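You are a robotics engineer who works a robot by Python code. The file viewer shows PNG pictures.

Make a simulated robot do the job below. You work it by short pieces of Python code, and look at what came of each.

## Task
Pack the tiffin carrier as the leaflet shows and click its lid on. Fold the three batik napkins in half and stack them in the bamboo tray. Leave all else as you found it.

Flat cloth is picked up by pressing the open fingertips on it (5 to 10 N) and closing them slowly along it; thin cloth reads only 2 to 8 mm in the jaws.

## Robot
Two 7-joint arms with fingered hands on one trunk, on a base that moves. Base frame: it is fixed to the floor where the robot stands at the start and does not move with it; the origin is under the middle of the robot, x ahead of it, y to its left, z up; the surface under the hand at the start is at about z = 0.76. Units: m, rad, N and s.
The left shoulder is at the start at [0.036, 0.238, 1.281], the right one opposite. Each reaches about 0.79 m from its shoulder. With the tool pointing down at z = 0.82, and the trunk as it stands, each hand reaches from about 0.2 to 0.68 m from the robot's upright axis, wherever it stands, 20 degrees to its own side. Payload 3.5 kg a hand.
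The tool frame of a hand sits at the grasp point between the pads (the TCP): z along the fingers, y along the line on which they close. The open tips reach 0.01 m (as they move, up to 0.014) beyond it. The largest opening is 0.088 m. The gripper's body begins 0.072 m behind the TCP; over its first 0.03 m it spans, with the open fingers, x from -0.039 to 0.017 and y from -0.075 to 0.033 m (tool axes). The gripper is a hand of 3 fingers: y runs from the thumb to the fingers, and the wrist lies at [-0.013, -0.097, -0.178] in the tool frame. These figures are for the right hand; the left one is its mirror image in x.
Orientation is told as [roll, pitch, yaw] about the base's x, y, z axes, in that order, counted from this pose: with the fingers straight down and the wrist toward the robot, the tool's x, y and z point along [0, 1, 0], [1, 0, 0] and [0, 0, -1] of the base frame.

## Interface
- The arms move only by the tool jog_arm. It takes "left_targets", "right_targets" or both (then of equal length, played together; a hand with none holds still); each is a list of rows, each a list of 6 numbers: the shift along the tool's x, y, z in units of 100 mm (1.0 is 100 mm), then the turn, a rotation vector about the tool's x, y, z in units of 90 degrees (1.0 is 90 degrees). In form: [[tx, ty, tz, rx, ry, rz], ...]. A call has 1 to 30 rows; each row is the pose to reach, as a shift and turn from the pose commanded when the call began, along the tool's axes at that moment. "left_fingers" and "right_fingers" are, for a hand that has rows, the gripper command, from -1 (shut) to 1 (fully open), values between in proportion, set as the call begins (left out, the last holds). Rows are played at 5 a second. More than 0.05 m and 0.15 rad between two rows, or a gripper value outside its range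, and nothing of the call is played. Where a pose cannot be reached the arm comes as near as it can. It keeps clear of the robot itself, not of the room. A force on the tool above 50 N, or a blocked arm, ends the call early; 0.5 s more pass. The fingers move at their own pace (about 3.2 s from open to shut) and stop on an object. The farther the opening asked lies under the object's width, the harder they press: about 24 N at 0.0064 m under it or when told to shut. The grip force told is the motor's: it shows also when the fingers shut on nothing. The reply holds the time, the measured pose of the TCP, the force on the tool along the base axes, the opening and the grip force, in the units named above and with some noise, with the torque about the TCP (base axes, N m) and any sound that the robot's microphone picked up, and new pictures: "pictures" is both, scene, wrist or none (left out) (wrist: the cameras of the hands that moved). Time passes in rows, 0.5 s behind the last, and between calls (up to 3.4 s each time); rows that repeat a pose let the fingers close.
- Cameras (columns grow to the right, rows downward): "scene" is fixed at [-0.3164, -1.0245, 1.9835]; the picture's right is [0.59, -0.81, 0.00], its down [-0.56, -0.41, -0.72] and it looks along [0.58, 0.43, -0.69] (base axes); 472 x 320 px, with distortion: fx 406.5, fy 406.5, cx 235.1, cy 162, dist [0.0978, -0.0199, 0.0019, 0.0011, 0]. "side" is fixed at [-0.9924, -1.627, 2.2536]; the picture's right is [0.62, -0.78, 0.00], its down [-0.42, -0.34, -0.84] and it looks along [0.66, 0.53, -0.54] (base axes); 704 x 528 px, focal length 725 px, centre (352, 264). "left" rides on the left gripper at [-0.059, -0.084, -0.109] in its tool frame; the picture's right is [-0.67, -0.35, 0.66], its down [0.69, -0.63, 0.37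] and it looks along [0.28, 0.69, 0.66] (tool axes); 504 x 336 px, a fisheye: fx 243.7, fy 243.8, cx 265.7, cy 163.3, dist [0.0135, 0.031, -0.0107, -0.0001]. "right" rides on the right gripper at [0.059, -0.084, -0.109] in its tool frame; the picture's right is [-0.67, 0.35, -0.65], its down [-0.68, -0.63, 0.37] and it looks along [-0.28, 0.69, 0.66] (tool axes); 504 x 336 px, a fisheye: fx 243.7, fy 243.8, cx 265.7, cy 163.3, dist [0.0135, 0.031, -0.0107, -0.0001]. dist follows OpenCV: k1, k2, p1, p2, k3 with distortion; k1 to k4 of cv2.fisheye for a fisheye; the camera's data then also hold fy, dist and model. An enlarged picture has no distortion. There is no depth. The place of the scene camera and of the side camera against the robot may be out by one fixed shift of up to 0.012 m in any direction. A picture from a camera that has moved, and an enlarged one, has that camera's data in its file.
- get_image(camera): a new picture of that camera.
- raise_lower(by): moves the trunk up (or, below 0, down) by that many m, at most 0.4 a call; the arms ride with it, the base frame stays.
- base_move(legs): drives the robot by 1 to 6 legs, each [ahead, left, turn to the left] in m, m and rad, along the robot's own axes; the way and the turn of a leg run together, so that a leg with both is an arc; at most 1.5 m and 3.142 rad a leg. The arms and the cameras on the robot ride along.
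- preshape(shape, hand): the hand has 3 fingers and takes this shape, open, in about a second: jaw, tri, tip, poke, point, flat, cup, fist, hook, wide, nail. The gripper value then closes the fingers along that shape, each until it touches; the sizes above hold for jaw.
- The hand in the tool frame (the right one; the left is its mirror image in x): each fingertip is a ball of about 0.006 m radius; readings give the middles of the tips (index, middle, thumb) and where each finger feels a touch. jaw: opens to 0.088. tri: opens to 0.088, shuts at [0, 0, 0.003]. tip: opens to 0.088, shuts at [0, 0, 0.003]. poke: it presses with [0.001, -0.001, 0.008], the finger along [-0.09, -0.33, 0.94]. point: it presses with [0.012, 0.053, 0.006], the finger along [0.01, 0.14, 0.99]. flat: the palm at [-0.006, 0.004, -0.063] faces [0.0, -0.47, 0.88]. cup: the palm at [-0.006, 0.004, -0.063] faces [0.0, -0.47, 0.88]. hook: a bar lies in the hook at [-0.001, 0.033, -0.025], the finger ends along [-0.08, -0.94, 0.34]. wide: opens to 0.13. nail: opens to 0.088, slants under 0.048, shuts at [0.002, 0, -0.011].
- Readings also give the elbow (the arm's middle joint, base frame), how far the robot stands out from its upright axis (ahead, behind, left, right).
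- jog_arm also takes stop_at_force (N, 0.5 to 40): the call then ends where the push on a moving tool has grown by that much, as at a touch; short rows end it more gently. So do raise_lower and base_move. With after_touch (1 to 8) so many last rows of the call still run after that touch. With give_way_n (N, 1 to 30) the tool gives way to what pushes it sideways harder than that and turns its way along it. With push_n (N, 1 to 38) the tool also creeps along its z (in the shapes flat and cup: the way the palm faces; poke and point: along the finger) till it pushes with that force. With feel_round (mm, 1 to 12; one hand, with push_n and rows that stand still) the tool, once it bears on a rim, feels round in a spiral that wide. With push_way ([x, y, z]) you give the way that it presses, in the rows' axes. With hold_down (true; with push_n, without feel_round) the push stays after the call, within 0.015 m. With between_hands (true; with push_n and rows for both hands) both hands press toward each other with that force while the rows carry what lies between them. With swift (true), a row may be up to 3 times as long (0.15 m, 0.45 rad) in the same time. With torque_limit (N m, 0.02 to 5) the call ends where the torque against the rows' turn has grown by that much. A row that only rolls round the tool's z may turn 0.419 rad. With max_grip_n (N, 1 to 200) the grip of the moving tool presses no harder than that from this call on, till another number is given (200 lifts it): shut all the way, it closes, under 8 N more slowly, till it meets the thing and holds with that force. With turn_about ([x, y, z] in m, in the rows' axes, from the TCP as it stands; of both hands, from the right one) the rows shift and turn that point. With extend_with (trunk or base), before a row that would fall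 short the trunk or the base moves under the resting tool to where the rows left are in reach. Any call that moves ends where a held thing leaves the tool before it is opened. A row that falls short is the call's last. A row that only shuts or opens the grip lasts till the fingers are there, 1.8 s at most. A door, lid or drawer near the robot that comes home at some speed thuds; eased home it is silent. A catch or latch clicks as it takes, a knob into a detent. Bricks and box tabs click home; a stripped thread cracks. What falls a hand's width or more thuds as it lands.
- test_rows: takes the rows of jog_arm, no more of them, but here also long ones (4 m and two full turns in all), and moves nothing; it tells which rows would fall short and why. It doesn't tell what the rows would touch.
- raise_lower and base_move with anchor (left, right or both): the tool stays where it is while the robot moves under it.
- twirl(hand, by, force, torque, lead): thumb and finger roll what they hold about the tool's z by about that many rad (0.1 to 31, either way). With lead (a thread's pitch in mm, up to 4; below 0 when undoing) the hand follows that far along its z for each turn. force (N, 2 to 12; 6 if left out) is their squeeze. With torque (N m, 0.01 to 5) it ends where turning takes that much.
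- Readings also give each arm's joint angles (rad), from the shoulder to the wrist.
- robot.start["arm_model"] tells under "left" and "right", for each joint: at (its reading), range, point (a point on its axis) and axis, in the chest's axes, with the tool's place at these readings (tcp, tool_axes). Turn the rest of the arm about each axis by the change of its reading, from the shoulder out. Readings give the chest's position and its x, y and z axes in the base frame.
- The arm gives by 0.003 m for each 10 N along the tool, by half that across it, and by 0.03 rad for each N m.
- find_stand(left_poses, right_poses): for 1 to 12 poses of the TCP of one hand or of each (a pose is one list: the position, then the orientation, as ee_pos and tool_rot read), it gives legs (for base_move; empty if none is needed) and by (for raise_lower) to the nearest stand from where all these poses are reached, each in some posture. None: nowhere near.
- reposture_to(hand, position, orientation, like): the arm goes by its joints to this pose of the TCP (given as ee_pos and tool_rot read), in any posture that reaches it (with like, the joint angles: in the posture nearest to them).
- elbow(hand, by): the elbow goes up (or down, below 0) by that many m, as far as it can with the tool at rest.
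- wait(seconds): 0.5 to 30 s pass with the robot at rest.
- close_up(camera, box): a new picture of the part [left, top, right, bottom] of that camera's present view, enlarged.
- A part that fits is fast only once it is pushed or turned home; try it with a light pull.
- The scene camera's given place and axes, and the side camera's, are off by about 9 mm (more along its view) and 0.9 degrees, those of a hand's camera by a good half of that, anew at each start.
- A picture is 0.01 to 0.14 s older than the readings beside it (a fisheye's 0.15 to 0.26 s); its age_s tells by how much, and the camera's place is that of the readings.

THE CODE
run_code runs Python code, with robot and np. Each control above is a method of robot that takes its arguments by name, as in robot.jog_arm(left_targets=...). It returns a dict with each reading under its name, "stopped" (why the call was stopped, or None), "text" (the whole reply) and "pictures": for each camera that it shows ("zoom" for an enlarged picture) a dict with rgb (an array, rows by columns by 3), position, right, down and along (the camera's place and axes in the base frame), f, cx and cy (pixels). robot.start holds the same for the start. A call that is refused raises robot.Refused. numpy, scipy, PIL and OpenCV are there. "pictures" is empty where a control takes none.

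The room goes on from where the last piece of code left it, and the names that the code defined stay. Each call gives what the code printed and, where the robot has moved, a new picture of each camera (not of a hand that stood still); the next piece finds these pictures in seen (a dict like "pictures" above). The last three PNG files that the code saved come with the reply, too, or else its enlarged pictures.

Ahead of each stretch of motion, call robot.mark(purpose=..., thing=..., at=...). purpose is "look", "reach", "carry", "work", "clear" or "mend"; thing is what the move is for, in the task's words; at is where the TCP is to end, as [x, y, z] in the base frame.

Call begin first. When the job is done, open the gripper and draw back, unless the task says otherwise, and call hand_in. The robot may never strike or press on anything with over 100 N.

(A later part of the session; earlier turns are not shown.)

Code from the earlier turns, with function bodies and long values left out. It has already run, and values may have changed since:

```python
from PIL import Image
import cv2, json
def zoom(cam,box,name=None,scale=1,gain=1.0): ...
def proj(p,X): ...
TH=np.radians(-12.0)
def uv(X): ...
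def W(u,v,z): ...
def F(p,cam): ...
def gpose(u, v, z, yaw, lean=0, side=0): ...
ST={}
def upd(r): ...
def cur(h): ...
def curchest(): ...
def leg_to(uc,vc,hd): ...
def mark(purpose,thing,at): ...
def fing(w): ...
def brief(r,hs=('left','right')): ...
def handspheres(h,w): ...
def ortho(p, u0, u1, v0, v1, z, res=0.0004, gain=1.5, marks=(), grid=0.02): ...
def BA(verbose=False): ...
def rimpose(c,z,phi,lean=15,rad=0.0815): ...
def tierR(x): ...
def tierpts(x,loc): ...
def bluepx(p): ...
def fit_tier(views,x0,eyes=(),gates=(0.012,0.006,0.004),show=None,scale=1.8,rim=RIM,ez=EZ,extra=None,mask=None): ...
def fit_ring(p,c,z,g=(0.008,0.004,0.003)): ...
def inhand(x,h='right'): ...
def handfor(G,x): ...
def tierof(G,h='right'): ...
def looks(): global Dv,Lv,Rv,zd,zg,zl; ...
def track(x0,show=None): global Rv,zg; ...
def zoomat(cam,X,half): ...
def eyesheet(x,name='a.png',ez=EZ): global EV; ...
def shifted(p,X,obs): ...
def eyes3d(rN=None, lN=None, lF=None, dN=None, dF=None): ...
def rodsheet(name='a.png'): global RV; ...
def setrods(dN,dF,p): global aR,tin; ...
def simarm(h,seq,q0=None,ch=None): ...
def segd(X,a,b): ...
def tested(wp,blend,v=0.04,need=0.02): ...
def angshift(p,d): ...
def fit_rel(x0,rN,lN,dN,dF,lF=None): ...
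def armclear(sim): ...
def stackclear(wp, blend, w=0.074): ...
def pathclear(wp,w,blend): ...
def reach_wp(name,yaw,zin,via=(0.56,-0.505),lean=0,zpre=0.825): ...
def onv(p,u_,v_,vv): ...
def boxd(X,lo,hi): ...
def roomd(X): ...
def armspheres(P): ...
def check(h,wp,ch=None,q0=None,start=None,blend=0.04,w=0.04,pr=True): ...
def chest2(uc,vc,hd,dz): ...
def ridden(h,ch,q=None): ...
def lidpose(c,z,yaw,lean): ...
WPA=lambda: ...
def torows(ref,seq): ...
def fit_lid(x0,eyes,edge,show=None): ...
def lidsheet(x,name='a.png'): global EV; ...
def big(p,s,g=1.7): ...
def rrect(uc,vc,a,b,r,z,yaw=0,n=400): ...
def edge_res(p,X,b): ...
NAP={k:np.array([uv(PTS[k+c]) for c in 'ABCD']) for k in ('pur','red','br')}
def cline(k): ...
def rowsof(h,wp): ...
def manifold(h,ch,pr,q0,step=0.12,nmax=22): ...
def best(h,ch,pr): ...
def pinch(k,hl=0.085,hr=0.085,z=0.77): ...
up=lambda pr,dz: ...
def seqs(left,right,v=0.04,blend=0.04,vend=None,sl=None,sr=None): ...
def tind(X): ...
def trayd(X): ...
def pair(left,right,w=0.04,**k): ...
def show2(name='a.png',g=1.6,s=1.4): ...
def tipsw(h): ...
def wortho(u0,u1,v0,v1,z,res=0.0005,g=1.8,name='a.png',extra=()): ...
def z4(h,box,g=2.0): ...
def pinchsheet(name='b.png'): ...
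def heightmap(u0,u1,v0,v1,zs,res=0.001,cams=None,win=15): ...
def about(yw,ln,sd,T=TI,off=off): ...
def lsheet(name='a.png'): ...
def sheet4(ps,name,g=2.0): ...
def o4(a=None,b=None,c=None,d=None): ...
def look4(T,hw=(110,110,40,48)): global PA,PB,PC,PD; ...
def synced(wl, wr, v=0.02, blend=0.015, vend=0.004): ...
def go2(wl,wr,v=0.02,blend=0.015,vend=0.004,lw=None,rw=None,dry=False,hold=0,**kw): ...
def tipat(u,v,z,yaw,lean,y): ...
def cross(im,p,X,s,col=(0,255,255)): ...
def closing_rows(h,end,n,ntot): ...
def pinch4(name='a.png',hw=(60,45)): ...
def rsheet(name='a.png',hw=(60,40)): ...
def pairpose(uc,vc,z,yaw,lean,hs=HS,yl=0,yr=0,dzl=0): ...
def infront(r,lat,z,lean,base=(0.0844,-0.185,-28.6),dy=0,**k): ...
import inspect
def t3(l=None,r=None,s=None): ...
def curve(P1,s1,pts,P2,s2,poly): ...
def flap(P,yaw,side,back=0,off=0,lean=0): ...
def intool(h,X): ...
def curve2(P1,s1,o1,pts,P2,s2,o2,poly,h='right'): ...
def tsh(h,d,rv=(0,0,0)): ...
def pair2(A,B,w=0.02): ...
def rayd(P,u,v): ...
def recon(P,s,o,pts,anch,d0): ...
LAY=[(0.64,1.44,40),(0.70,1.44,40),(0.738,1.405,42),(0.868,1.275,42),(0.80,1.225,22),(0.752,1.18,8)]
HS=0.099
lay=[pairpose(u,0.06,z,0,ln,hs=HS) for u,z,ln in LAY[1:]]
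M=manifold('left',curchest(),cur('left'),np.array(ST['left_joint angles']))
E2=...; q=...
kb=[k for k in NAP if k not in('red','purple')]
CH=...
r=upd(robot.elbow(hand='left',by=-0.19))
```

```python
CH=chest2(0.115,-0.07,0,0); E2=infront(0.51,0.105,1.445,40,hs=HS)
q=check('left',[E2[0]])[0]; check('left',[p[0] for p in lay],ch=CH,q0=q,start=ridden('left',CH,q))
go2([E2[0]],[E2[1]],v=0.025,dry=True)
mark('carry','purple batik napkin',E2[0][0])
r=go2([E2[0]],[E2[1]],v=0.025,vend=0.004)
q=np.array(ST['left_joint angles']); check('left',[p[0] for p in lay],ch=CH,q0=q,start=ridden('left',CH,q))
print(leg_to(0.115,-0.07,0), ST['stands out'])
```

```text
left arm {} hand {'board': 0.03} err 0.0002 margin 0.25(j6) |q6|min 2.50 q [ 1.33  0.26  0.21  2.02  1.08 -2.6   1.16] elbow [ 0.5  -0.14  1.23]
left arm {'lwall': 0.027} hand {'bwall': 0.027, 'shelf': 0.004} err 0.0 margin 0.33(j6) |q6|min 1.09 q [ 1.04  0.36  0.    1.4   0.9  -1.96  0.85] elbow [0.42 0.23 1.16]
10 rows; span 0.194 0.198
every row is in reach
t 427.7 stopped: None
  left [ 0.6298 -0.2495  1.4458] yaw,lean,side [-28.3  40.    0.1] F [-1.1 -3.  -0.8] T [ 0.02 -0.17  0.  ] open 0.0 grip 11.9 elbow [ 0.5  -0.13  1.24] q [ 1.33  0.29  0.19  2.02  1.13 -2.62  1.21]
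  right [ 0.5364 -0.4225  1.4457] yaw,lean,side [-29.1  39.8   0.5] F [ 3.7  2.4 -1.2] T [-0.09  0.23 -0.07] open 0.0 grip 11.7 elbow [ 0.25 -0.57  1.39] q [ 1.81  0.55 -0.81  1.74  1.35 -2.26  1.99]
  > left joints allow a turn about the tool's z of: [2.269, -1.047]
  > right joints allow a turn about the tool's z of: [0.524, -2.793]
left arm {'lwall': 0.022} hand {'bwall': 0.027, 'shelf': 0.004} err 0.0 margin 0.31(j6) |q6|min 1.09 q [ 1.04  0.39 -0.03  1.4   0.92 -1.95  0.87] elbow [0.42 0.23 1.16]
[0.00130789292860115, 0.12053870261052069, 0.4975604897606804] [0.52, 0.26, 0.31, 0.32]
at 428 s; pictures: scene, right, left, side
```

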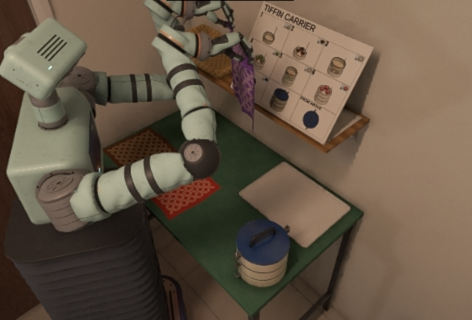

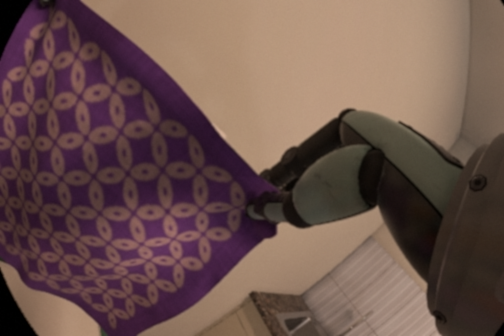

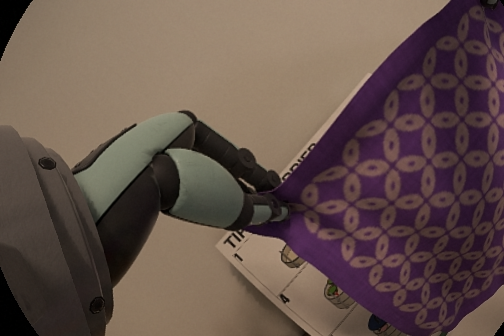

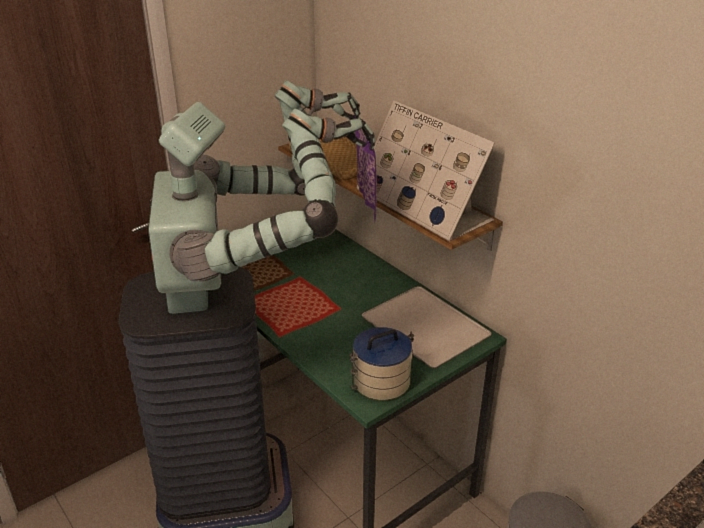

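```python
mark('carry','purple batik napkin',ridden('left',chest2(0.115,-0.075,0,0))[0])
r=upd(robot.base_move(legs=[leg_to(0.115,-0.075,0)])); brief(r)
x,y,t=ST['robot x, y, heading']; print(uv(np.array([x,y,0])),np.degrees(t-TH),ST['stands out'])
look4(W(0.68,0.04,1.24),(150,150,45,55))
```

```text
t 430.9 stopped: None
  left [0.6244 0.1285 1.4455] yaw,lean,side [ 0.3 40.   0.1] F [-0.5 -3.6 -0.5] T [ 0.04 -0.27  0.11] open 0.0 grip 12.1 elbow [0.46 0.17 1.24] q [ 1.33  0.29  0.18  2.03  1.13 -2.62  1.21]
  right [ 0.6253 -0.0684  1.446 ] yaw,lean,side [-0.3 39.8  0.2] F [1.  3.4 0. ] T [-0.26  0.12  0.06] open 0.0 grip 12.0 elbow [ 0.44 -0.34  1.39] q [ 1.82  0.56 -0.81  1.74  1.35 -2.26  1.98]
[ 0.116  -0.0768  0.    ] -0.20400103628653346 [0.52, 0.26, 0.31, 0.32]
at 433 s; pictures: scene, right, left, side, a.png, b.png
```

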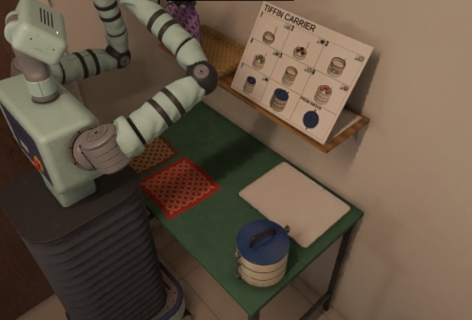

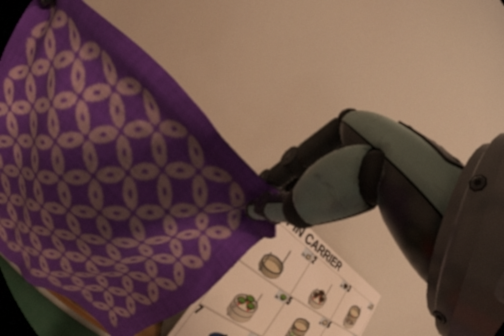

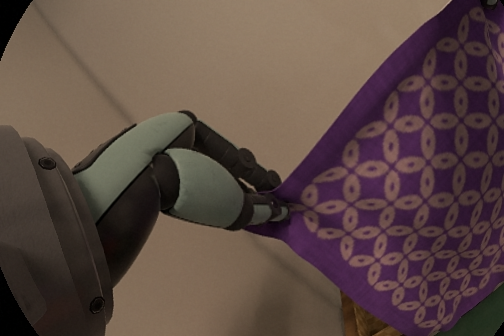

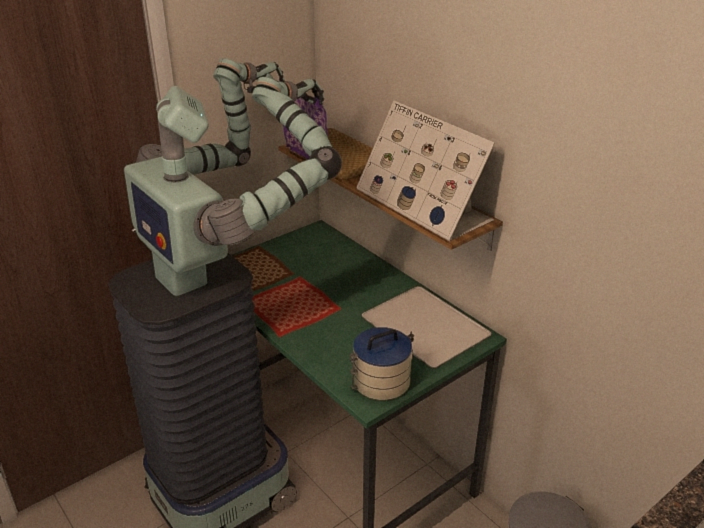

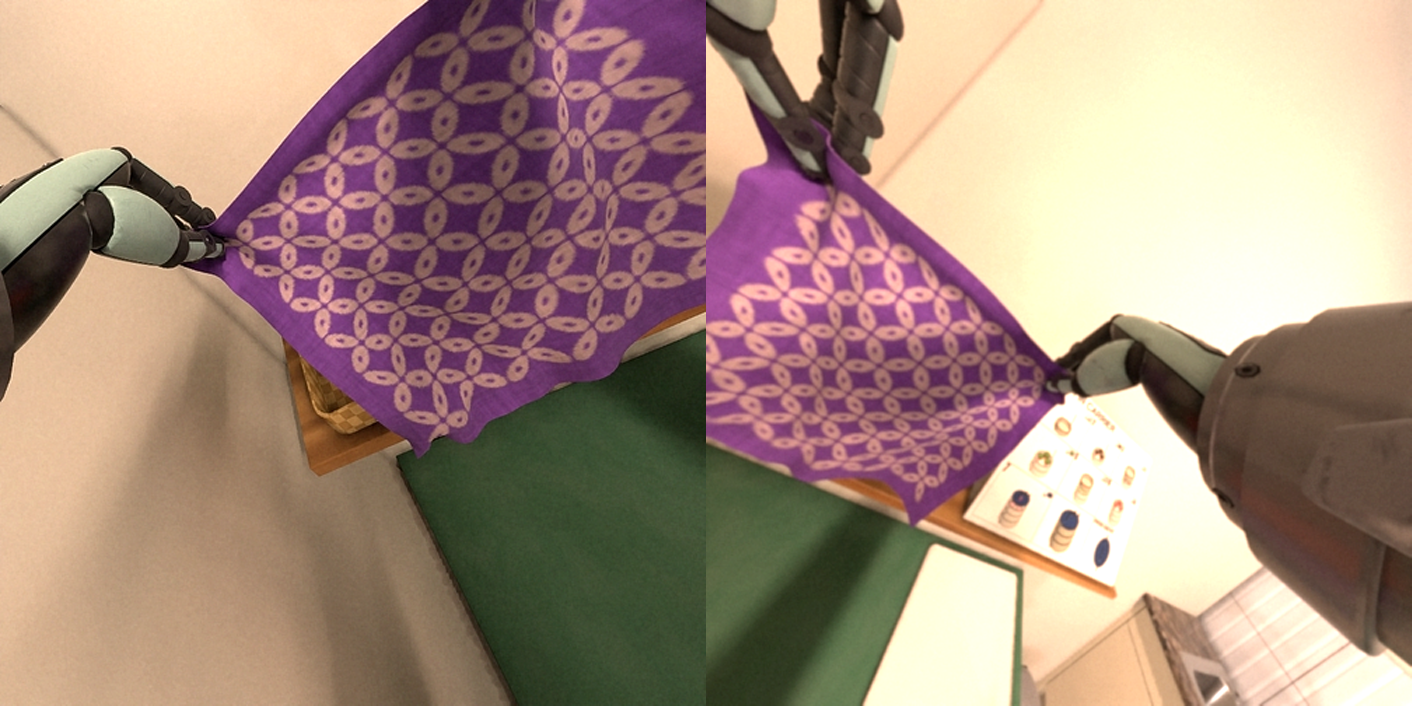

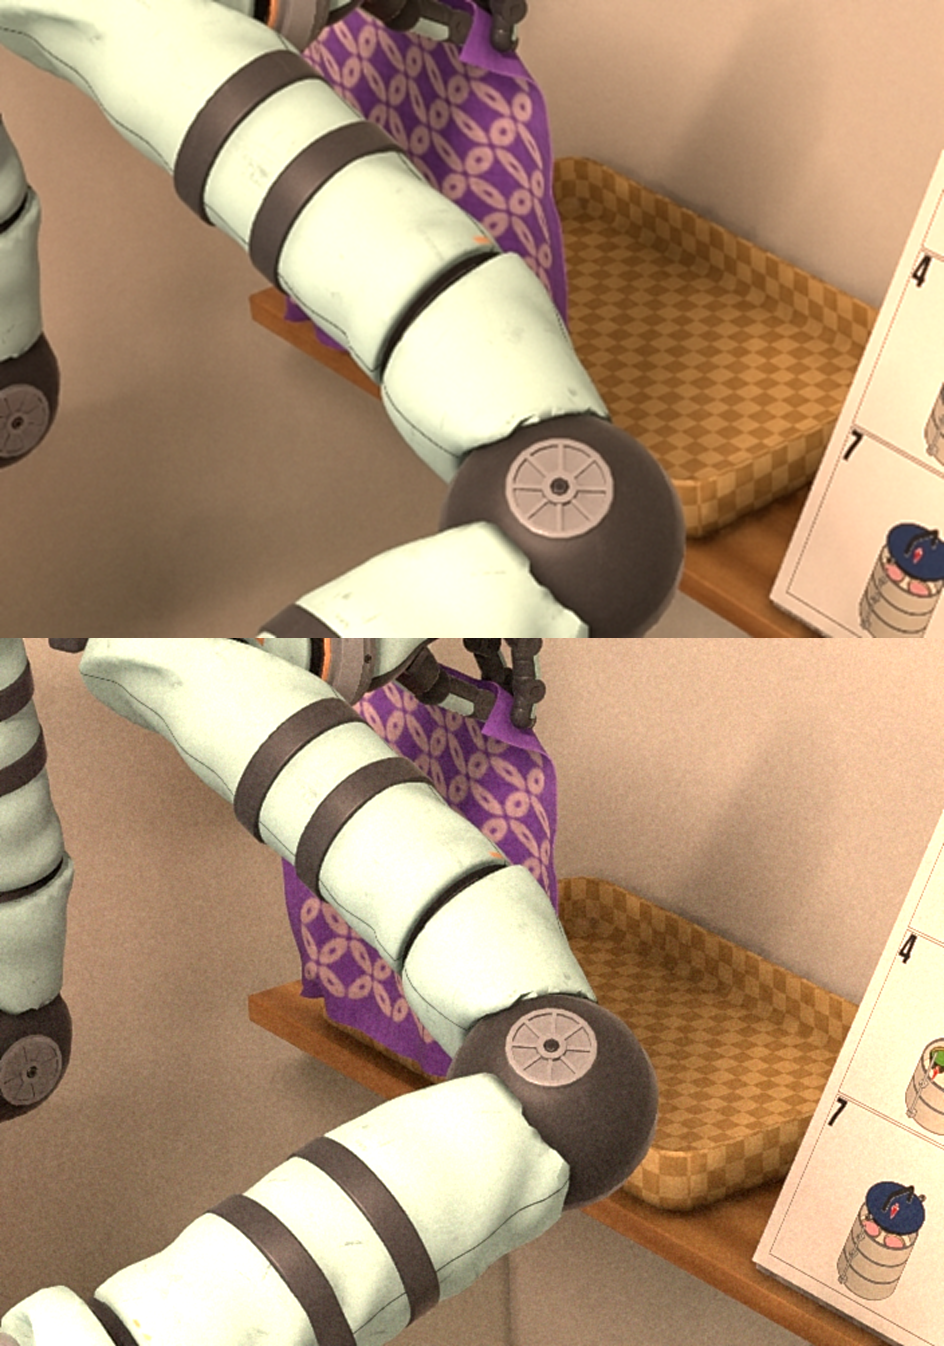

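```python
print('BL',o4((419,458),None,(287,320),(303,997)))
print('BL',o4((419,458),None,None,(303,997)))
# bottom hem from both wrist cameras, mapped on the vertical plane u=0.632
def plane_img(p,u,v0,v1,z0,z1,res=0.0005,g=2.0):
    vs=np.arange(v1,v0,-res); zs=np.arange(z1,z0,-res); V,Zz=np.meshgrid(vs,zs)
    X=np.array([W(u,0,0)])+V.reshape(-1,1)*(W(0,1,0)-W(0,0,0))+Zz.reshape(-1,1)*np.array([0,0,1.])
    c=proj(p,X).reshape(V.shape+(2,)).astype(np.float32)
    im=cv2.remap(np.clip(p['rgb']*g,0,255).astype(np.uint8),c[...,0],c[...,1],cv2.INTER_CUBIC).copy()
    for z in np.arange(np.ceil(z0/0.04)*0.04,z1,0.04):
        y=int((z1-z)/res); cv2.line(im,(0,y),(im.shape[1],y),(0,255,255),1); cv2.putText(im,'%.2f'%z,(2,y-2),0,0.4,(0,255,255))
    for v in np.arange(np.ceil(v0/0.04)*0.04,v1,0.04):
        x=int((v1-v)/res); cv2.line(im,(x,0),(x,im.shape[0]),(0,255,255),1); cv2.putText(im,'%.2f'%v,(x+2,12),0,0.4,(0,255,255))
    return im
pl=F(robot.get_image(camera='left')['pictures']['left'],'left'); pr_=F(robot.get_image(camera='right')['pictures']['right'],'right')
Image.fromarray(np.hstack([plane_img(q,0.632,-0.13,0.19,1.18,1.48) for q in (pl,pr_)])).save('a.png')
print(uv(np.array(pl['position'])),uv(np.array(pr_['position'])))
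```

```text
BL (array([0.6339, 0.1406, 1.2171]), [0.0012, 0.0026, 0.0038])
BL (array([0.6352, 0.1404, 1.2173]), [0.0025, 0.0025])
[0.4894 0.0683 1.4746] [ 0.489  -0.0106  1.4733]
at 433 s; pictures: a.png
```

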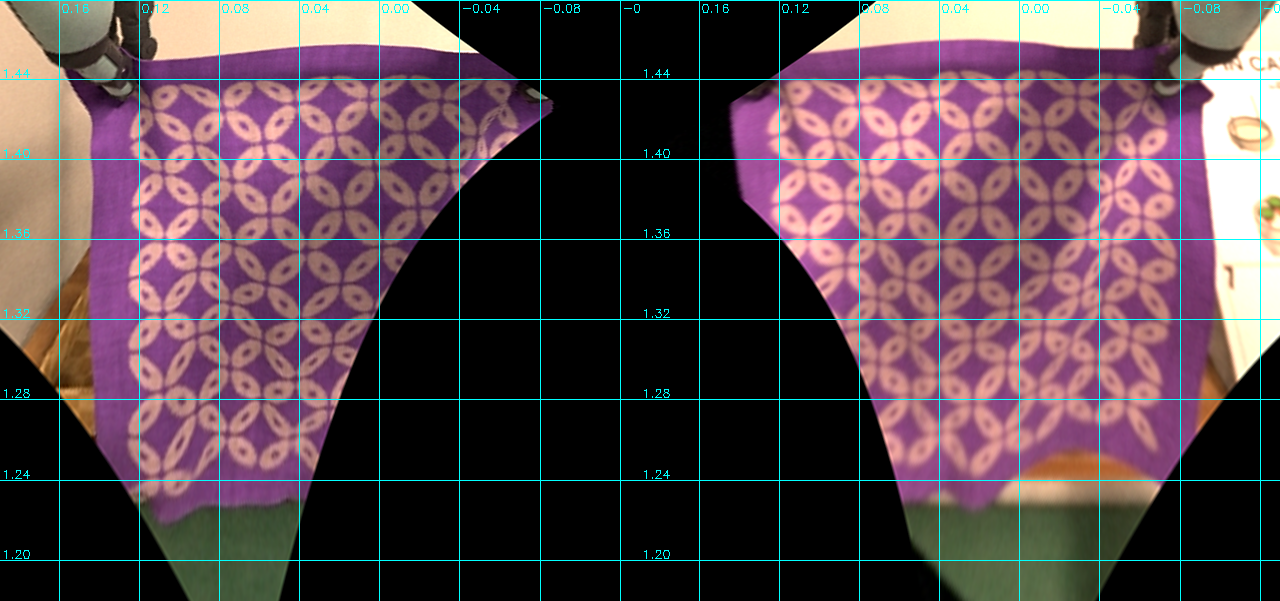

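```python
HS=0.0995; VC=0.065
def PP(L,vc=None,hs=None): 
    ps=[pairpose(u,VC if vc is None else vc,z,0,ln,hs=HS if hs is None else hs) for u,z,ln in L]; return [p[0] for p in ps],[p[1] for p in ps]
wl,wr=PP([(0.675,1.44,40),(0.72,1.40,40),(0.85,1.325,42),(0.872,1.283,42)])
A,B=go2(wl,wr,v=0.015,vend=0.002,dry=True); check('left',wl); check('right',wr)
mark('work','purple batik napkin',wl[-1][0])
r=go2(wl,wr,v=0.015,vend=0.002)
wortho(0.66,0.91,-0.12,0.24,1.168,0.0006)
p=zoom('side',[270,90,390,200]); Image.fromarray(big(p,1.3,1.8)).save('b.png')
```

```text
26 rows; span 0.197 0.199
every row is in reach
left arm {'lwall': 0.027} hand {'bwall': 0.008} err 0.0 margin 0.32(j6) |q6|min 1.01 q [ 1.17  0.46 -0.12  1.13  0.49 -1.01  0.58] elbow [0.44 0.23 1.2 ]
right arm {'board': 0.056} hand {'bwall': 0.008} err 0.0001 margin 0.39(j4) |q6|min 0.86 q [ 1.76  0.09 -1.17  0.43  0.6  -0.86  1.42] elbow [ 0.44 -0.2   1.32]
t 438.5 stopped: None
  left [0.8723 0.1631 1.2837] yaw,lean,side [ 0.3 42.2 -0.2] F [ 0.  -2.   0.1] T [-0.04 -0.12  0.  ] open 0.0 grip 11.7 elbow [0.44 0.23 1.2 ] q [ 1.15  0.45 -0.1   1.16  0.48 -1.03  0.57]
  right [ 0.8734 -0.0334  1.2832] yaw,lean,side [ 0.2 41.8  0.1] F [1.  3.7 0.6] T [-0.25  0.3  -0.1 ] open 0.0 grip 12.2 elbow [ 0.44 -0.21  1.32] q [ 1.76  0.08 -1.13  0.42  0.58 -0.86  1.4 ]
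  > left joints allow a turn about the tool's z of: [1.047, -1.396]
  > right joints allow a turn about the tool's z of: [0.0, -0.524]
at 438 s; pictures: scene, right, left, side, a.png, b.png
```

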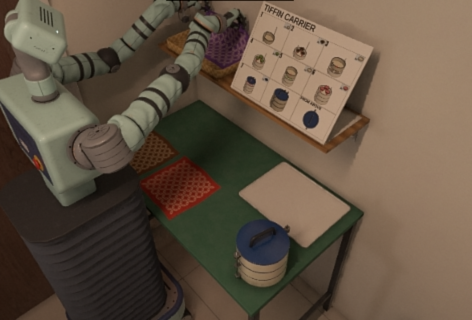

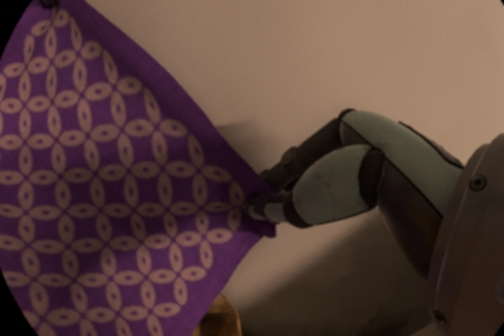

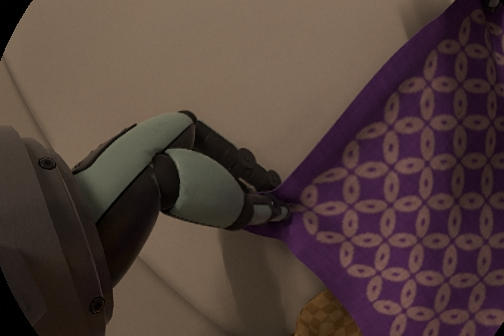

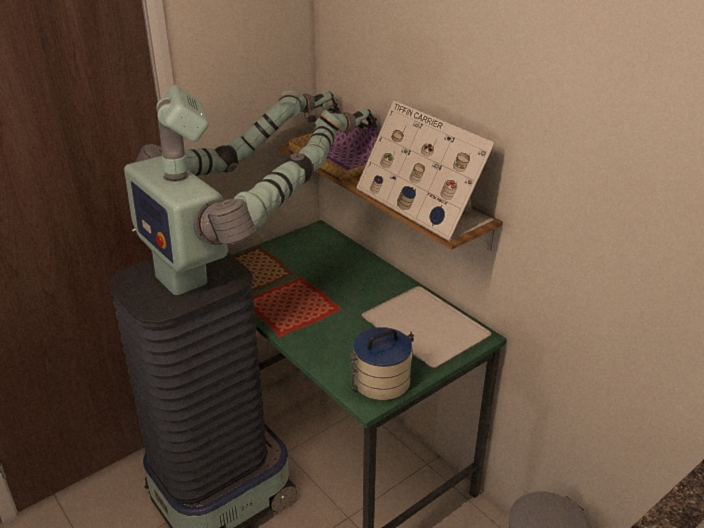

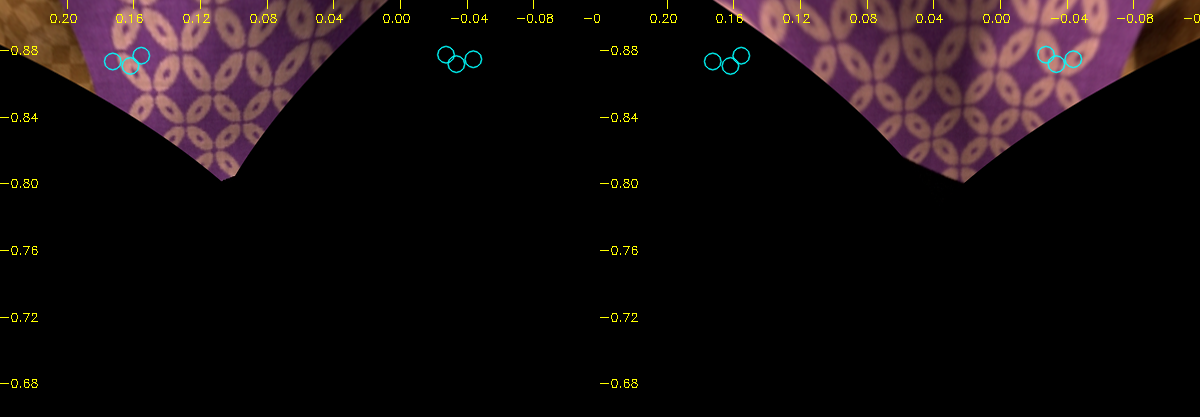

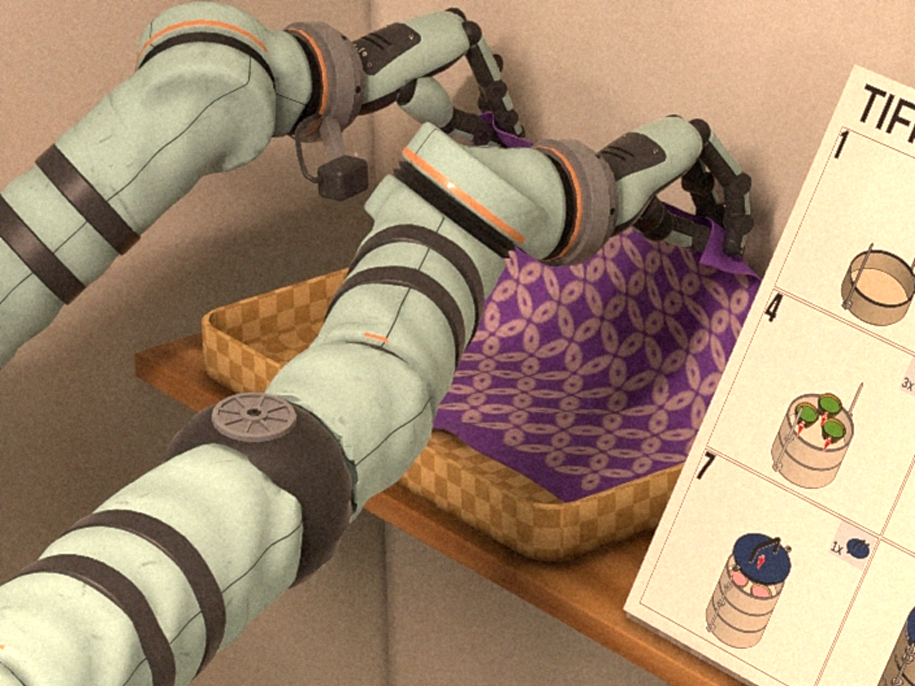

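```python
ps=F(zoom('side',[310,125,385,185]),'side'); pc=F(zoom('scene',[190,20,255,80]),'scene')
ims=[ortho(q,0.68,0.91,-0.13,0.22,1.168,0.0005,1.8,[],grid=0.02) for q in (ps,pc)]
Image.fromarray(np.hstack(ims)).save('a.png')
Image.fromarray(np.hstack([big(ps,1,2.0)[:500],big(pc,1.57,2.0)[:500]])).save('b.png')
```

```text
at 438 s; pictures: a.png, b.png
```

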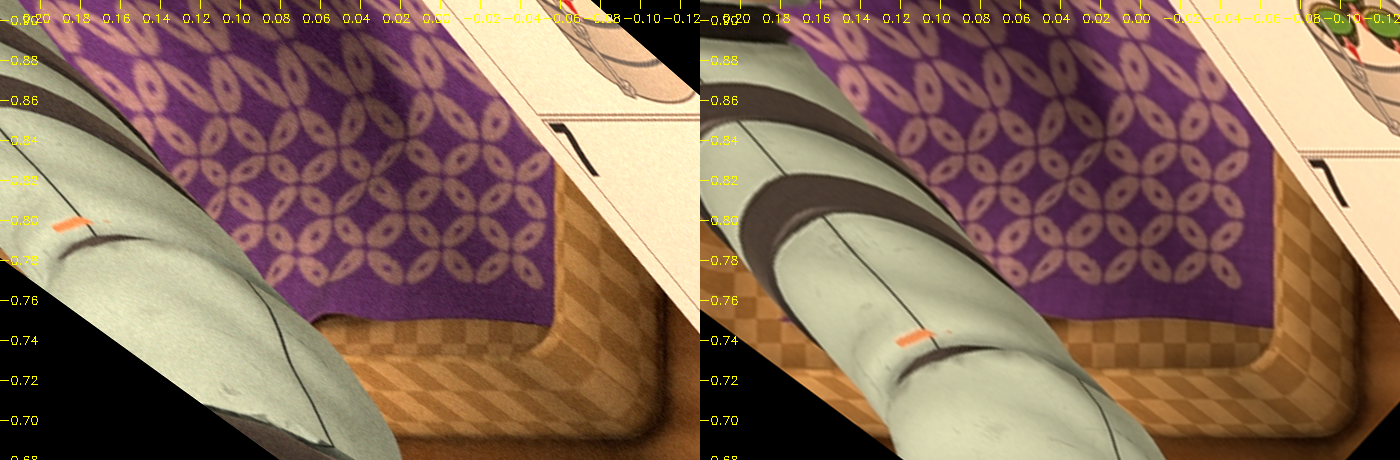

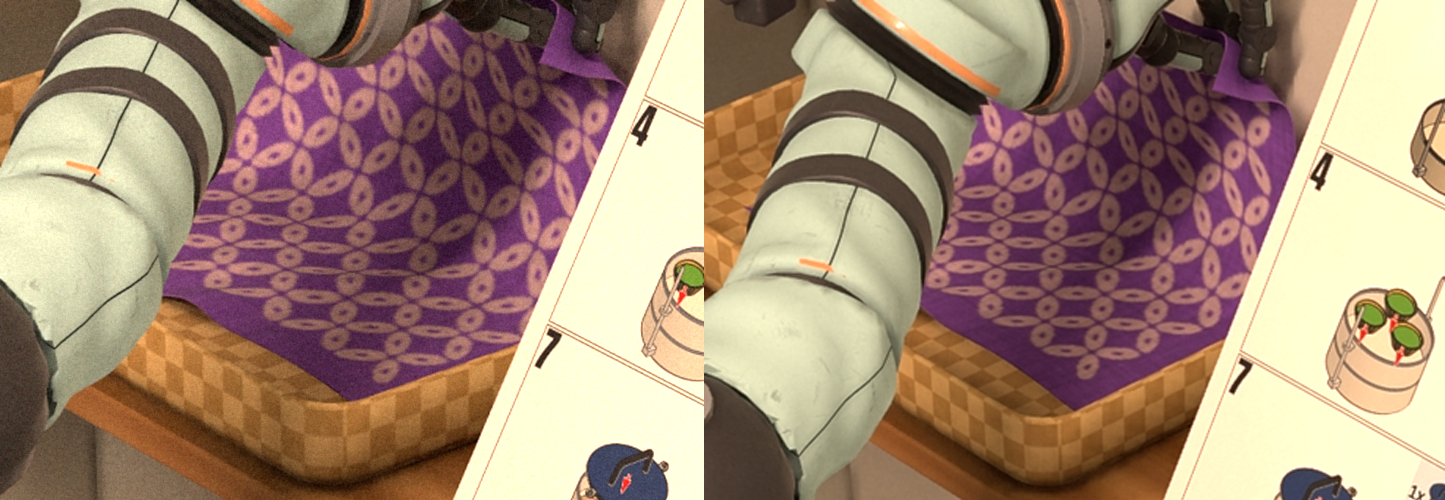

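```python
L=[(0.860,1.260,39),(0.825,1.243,32),(0.792,1.216,22),(0.776,1.192,15)]
wl=[gpose(u-0.002*i/3,0.163-0.004*i/3,z,0,ln) for i,(u,z,ln) in enumerate(L)]
wr=[gpose(u+0.003*i/3,-0.035-0.005*i/3,z,0,ln) for i,(u,z,ln) in enumerate(L)]
A,B=go2(wl,wr,v=0.012,vend=0.002,dry=True); check('left',wl,w=0.0); check('right',wr,w=0.0); pair(wl,wr,0.0)
for ln in (10,15,20,25):
    for z in (1.183,1.19):
        print(ln,z,end=' '); a_,b_=gpose(0.772,0.159,z,0,ln),gpose(0.776,-0.04,z,0,ln); pair([a_],[b_],0.02,sl=up(a_,0.001),sr=up(b_,0.001))
```

```text
17 rows; span 0.197 0.199
every row is in reach
left arm {'lwall': 0.037} hand {'bwall': 0.025, 'shelf': 0.019} err 0.0 margin 0.78(j2) |q6|min 1.04 q [ 1.01  0.38  0.01  1.44  0.81 -1.8   0.78] elbow [0.42 0.23 1.15]
right arm {'board': 0.054} hand {'bwall': 0.024, 'shelf': 0.019} err 0.0001 margin 0.44(j4) |q6|min 0.89 q [ 1.56  0.25 -0.97  0.98  1.03 -1.51  1.46] elbow [ 0.46 -0.27  1.28]
8 rows; min gap hands,tiffin,tray [0.039 0.6   0.037] at rows [0 7 7]
10 1.183 1 rows; min gap hands,tiffin,tray [0.041 0.598 0.031] at rows [0 0 0]
10 1.19 1 rows; min gap hands,tiffin,tray [0.041 0.601 0.035] at rows [0 0 0]
15 1.183 1 rows; min gap hands,tiffin,tray [0.041 0.593 0.027] at rows [0 0 0]
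15 1.19 1 rows; min gap hands,tiffin,tray [0.041 0.598 0.031] at rows [0 0 0]
20 1.183 1 rows; min gap hands,tiffin,tray [0.041 0.586 0.022] at rows [0 0 0]
20 1.19 1 rows; min gap hands,tiffin,tray [0.041 0.59  0.027] at rows [0 0 0]
25 1.183 1 rows; min gap hands,tiffin,tray [0.041 0.575 0.016] at rows [0 0 0]
25 1.19 1 rows; min gap hands,tiffin,tray [0.041 0.58  0.022] at rows [0 0 0]
at 438 s; pictures: scene, side
```

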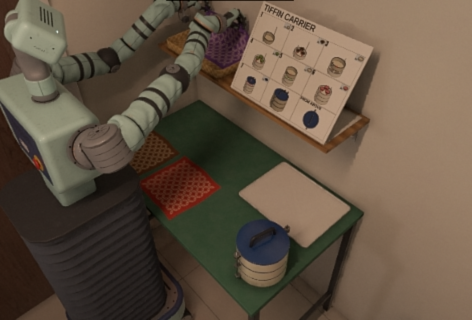

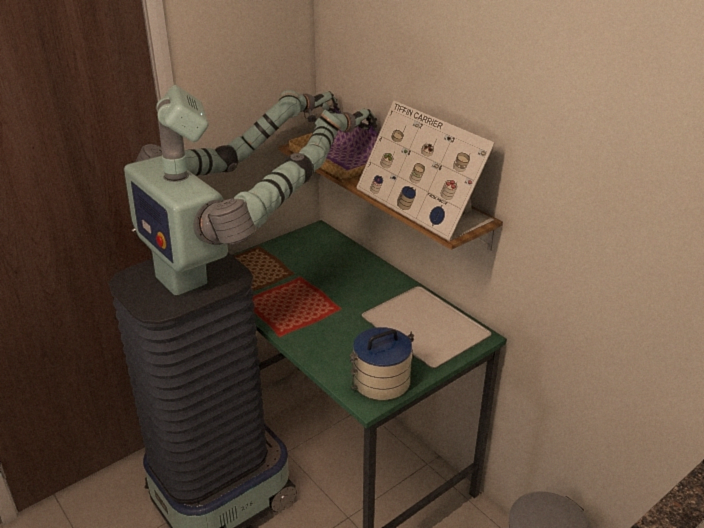

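```python
L=[(0.860,1.260,39),(0.825,1.243,34),(0.792,1.216,27),(0.776,1.192,22)]
wl=[gpose(u-0.002*i/3,0.163-0.004*i/3,z,0,ln) for i,(u,z,ln) in enumerate(L)]
wr=[gpose(u+0.003*i/3,-0.035-0.005*i/3,z,0,ln) for i,(u,z,ln) in enumerate(L)]
mark('work','purple batik napkin',wl[-1][0])
r=go2(wl,wr,v=0.012,vend=0.002)
wortho(0.70,0.91,-0.10,0.22,1.168,0.0005)
ps=F(zoom('side',[310,125,385,185]),'side'); pc=F(zoom('scene',[175,15,255,80]),'scene')
Image.fromarray(np.hstack([big(ps,1,2.0)[:500],big(pc,1.57,2.0)[:500]])).save('b.png')
```

```text
t 442.0 stopped: None
  left [0.773  0.1589 1.192 ] yaw,lean,side [-0.5 21.7  0.3] F [-0.1 -3.2  0.2] T [-0.06  0.02 -0.07] open 0.0 grip 12.2 elbow [0.41 0.23 1.13] q [ 0.93  0.4  -0.01  1.55  0.75 -1.68  0.75]
  right [ 0.7779 -0.04    1.1916] yaw,lean,side [-0.2 22.5  0. ] F [2.  5.2 1.2] T [-0.17  0.37  0.11] open 0.0 grip 12.4 elbow [ 0.46 -0.29  1.28] q [ 1.53  0.3  -1.04  1.12  0.9  -1.49  1.59]
  > left joints allow a turn about the tool's z of: [1.745, -1.92]
  > right joints allow a turn about the tool's z of: [0.698, -1.396]
at 444 s; pictures: scene, right, left, side, a.png, b.png
```

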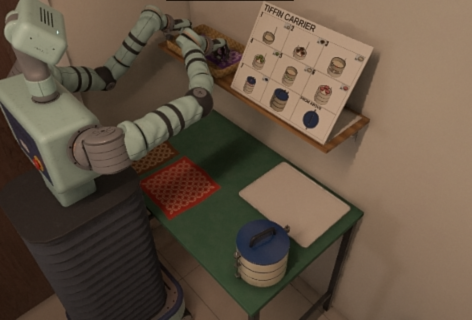

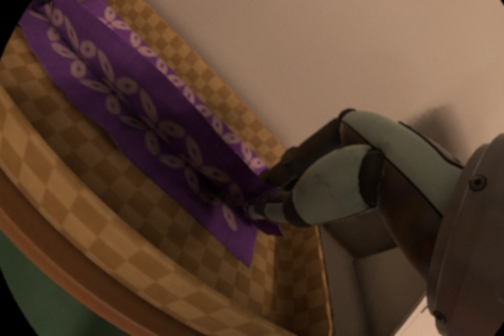

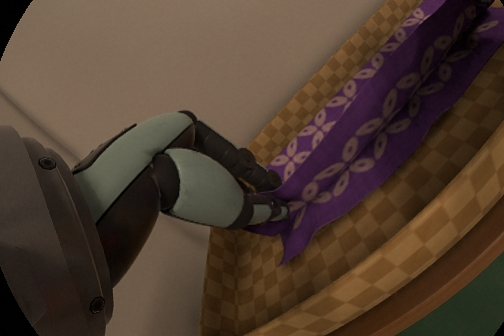

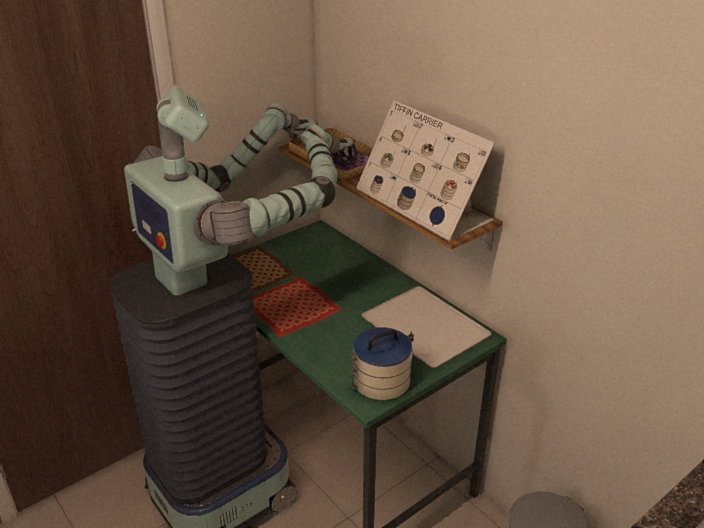

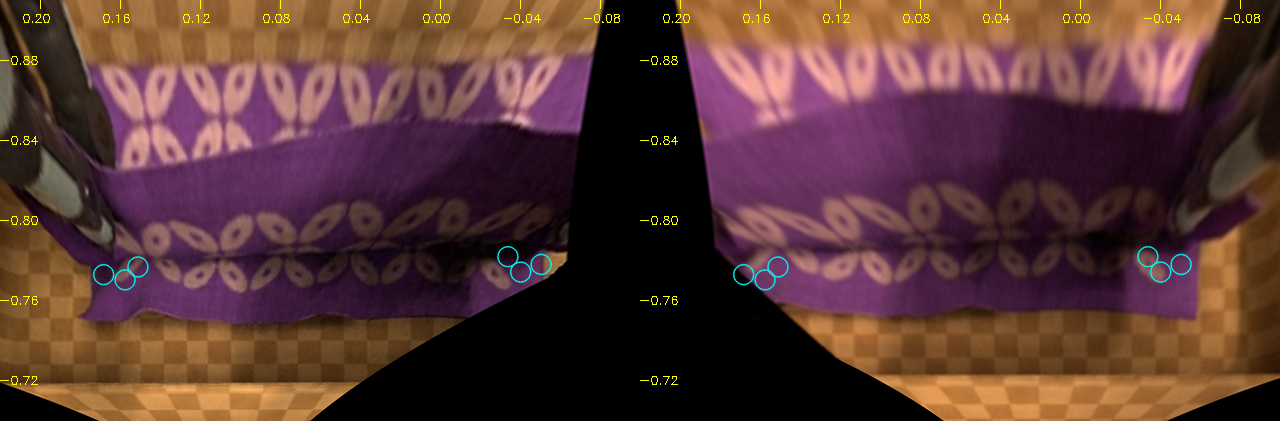

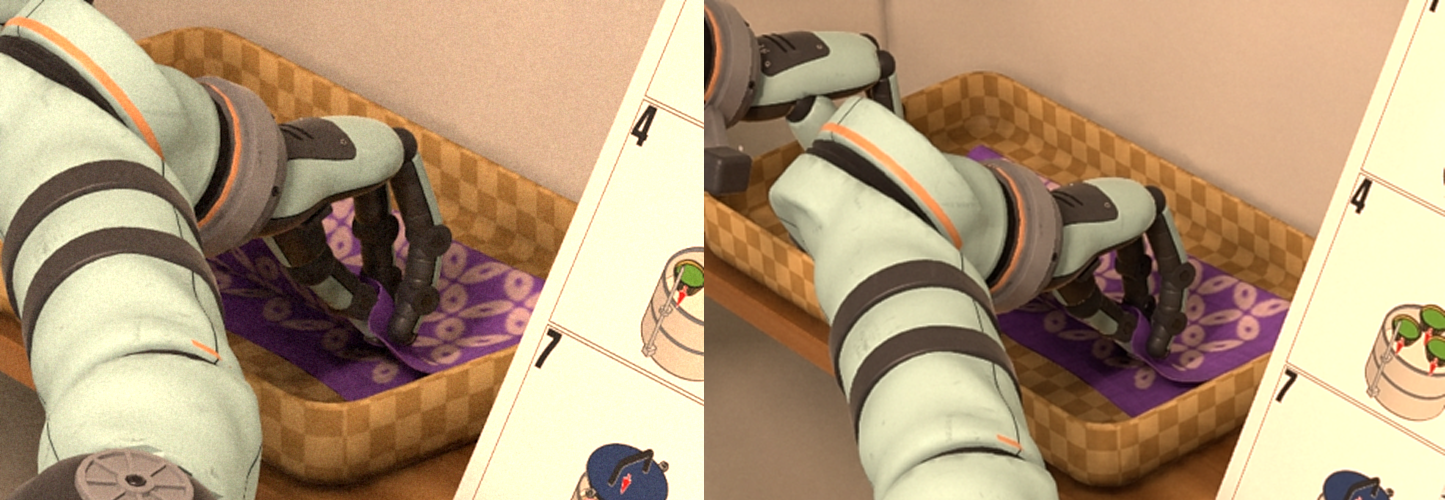

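```python
pl=F(robot.get_image(camera='left')['pictures']['left'],'left'); pr_=F(robot.get_image(camera='right')['pictures']['right'],'right')
def samp(p,u0,u1,v0,v1,z,res=0.0005):
    U,V=np.meshgrid(np.arange(u1,u0,-res),np.arange(v1,v0,-res),indexing='ij')
    X=W(0,0,z)+U.reshape(-1,1)*(W(1,0,0)-W(0,0,0))+V.reshape(-1,1)*(W(0,1,0)-W(0,0,0))
    c=proj(p,X).reshape(U.shape+(2,)).astype(np.float32)
    return cv2.remap(p['rgb'].astype(np.float32),c[...,0],c[...,1],cv2.INTER_LINEAR)
def zmatch(u0,u1,v0,v1,zs):
    out=[]
    for z in zs:
        a=samp(pl,u0,u1,v0,v1,z).sum(2); b=samp(pr_,u0-0.004,u1+0.004,v0,v1,z).sum(2)
        a=a-cv2.GaussianBlur(a,(0,0),12); b=b-cv2.GaussianBlur(b,(0,0),12)
        m=cv2.matchTemplate(b,a,cv2.TM_CCOEFF_NORMED); out.append((round(z,3),round(float(m.max()),2),int(m.argmax())))
    return sorted(out,key=lambda t:-t[1])[:3]
print(zmatch(0.735,0.778,0.02,0.11,np.arange(1.15,1.18,0.001)))
print(uv(np.array(pl['position'])),uv(np.array(pr_['position'])))
look4(W(0.765,0.06,1.18),(150,150,20,26))
a=F(zoom('left',[220,150,340,270]),'left'); b=F(zoom('right',[190,160,310,280]),'right')
Image.fromarray(np.hstack([big(a,1.4,2.6),big(b,1.4,2.6)])).save('b.png')
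```

```text
[(np.float64(1.165), 0.83, 2), (np.float64(1.166), 0.82, 1), (np.float64(1.164), 0.81, 2)]
[0.6537 0.1022 1.2613] [0.6558 0.0192 1.2584]
at 449 s; pictures: a.png, b.png
```

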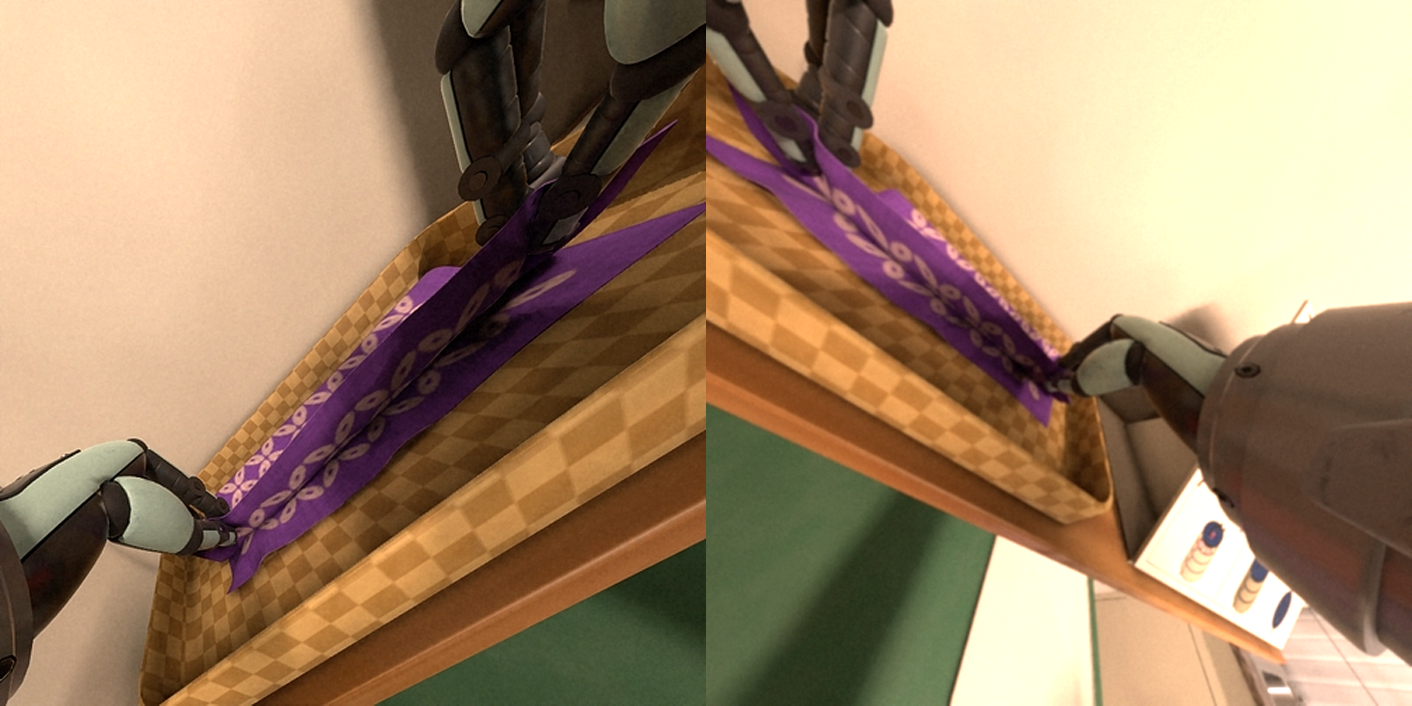

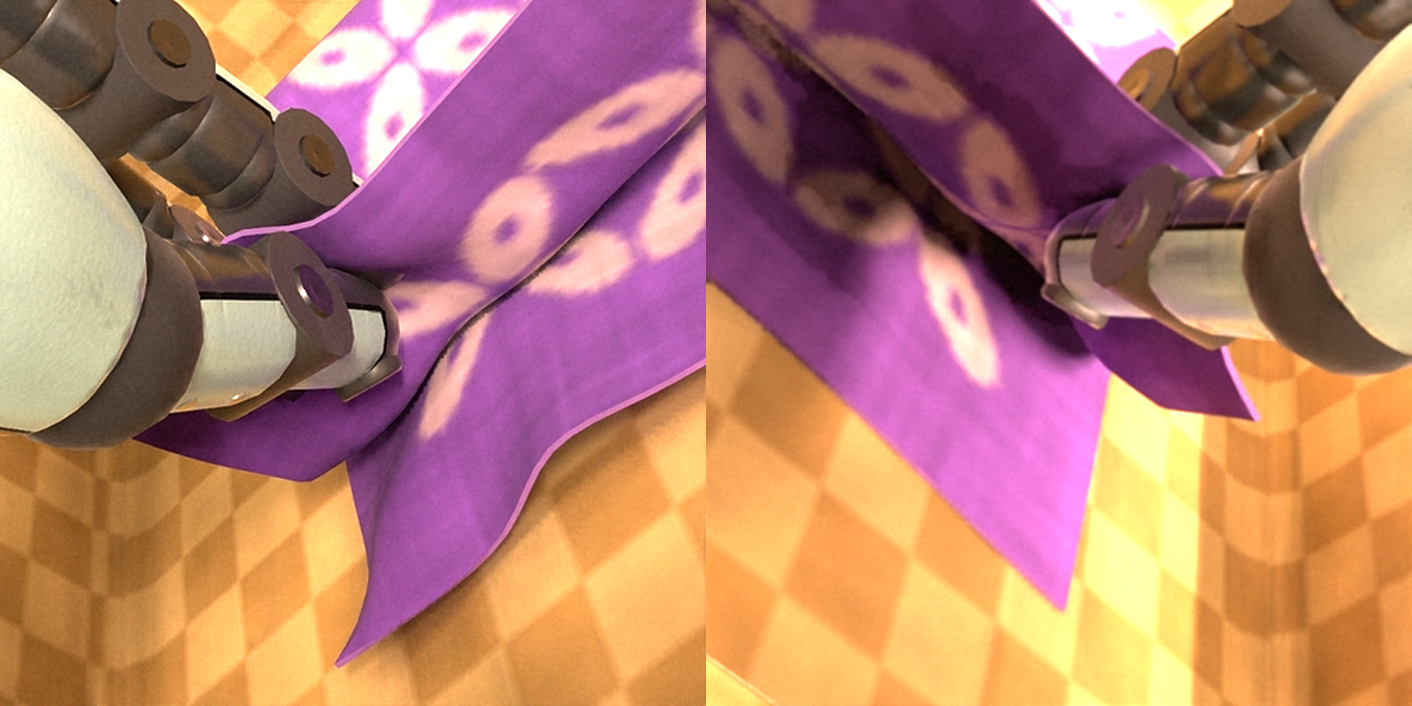

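```python
L=[(0.0,0.0,21),(-0.016,0.003,15),(-0.03,0.03,14),(-0.04,0.06,14)]
wl=[gpose(0.773+du,0.159,1.190+dz,0,ln) for du,dz,ln in L]; wr=[gpose(0.778+du,-0.04,1.190+dz,0,ln) for du,dz,ln in L]
A,B=synced(wl,wr,0.008,0.008,0.004); A=[cur('left')]*3+A; B=[cur('right')]*3+B
def trayrows(h,S_,w):
    hs=handspheres(h,w); return np.round([(trayd(uv(a[0]+hs[:,:3]@a[1].T))-hs[:,3]).min() for a in S_],3)
print(len(A),trayrows('left',A,0.028),trayrows('right',B,0.028)); check('left',wl,w=0.028); check('right',wr,w=0.028)
```

```text
17 [0.025 0.025 0.025 0.025 0.024 0.023 0.021 0.02  0.02  0.021 0.022 0.023 0.026 0.03  0.036 0.041 0.043] [0.028 0.028 0.028 0.028 0.027 0.026 0.024 0.023 0.023 0.024 0.025 0.027 0.029 0.033 0.038 0.042 0.045]
left arm {'lwall': 0.038} hand {'shelf': 0.011} err 0.0001 margin 0.70(j6) |q6|min 1.69 q [ 1.07  0.35  0.1   1.59  0.97 -2.16  0.92] elbow [0.43 0.21 1.17]
right arm {'board': 0.071} hand {'shelf': 0.011} err 0.0001 margin 0.70(j2) |q6|min 1.48 q [ 1.62  0.33 -0.92  1.17  1.21 -1.76  1.59] elbow [ 0.46 -0.29  1.31]
at 449 s; pictures: none, as the robot has not moved
```

```python
mark('clear','purple batik napkin',wl[-1][0])
r=upd(robot.jog_arm(left_targets=torows(cur('left'),A),right_targets=torows(cur('right'),B),left_fingers=fing(0.028),right_fingers=fing(0.028))); brief(r)
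wortho(0.70,0.91,-0.10,0.22,1.168,0.0005)
ps=F(zoom('side',[310,125,385,185]),'side'); pc=F(zoom('scene',[175,15,255,80]),'scene')
Image.fromarray(np.hstack([big(ps,1,2.0)[:500],big(pc,1.57,2.0)[:500]])).save('b.png')
```

```text
t 453.7 stopped: None
  left [0.7332 0.1598 1.2496] yaw,lean,side [ 0.1 14.2 -0.2] F [-0.9  0.4 -1.3] T [-0.   -0.12 -0.09] open 0.0286 grip 0.1 elbow [0.43 0.21 1.17] q [ 1.07  0.36  0.1   1.6   0.98 -2.16  0.93]
  right [ 0.7383 -0.0413  1.2497] yaw,lean,side [ 0.2 13.7 -0.1] F [ 0.2  0.4 -0.7] T [-0.11 -0.01 -0.11] open 0.0277 grip 0.0 elbow [ 0.46 -0.29  1.31] q [ 1.61  0.32 -0.91  1.17  1.21 -1.78  1.58]
  > left joints allow a turn about the tool's z of: [1.745, -1.396]
  > right joints allow a turn about the tool's z of: [0.873, -1.396]
at 454 s; pictures: scene, right, left, side, a.png, b.png
```

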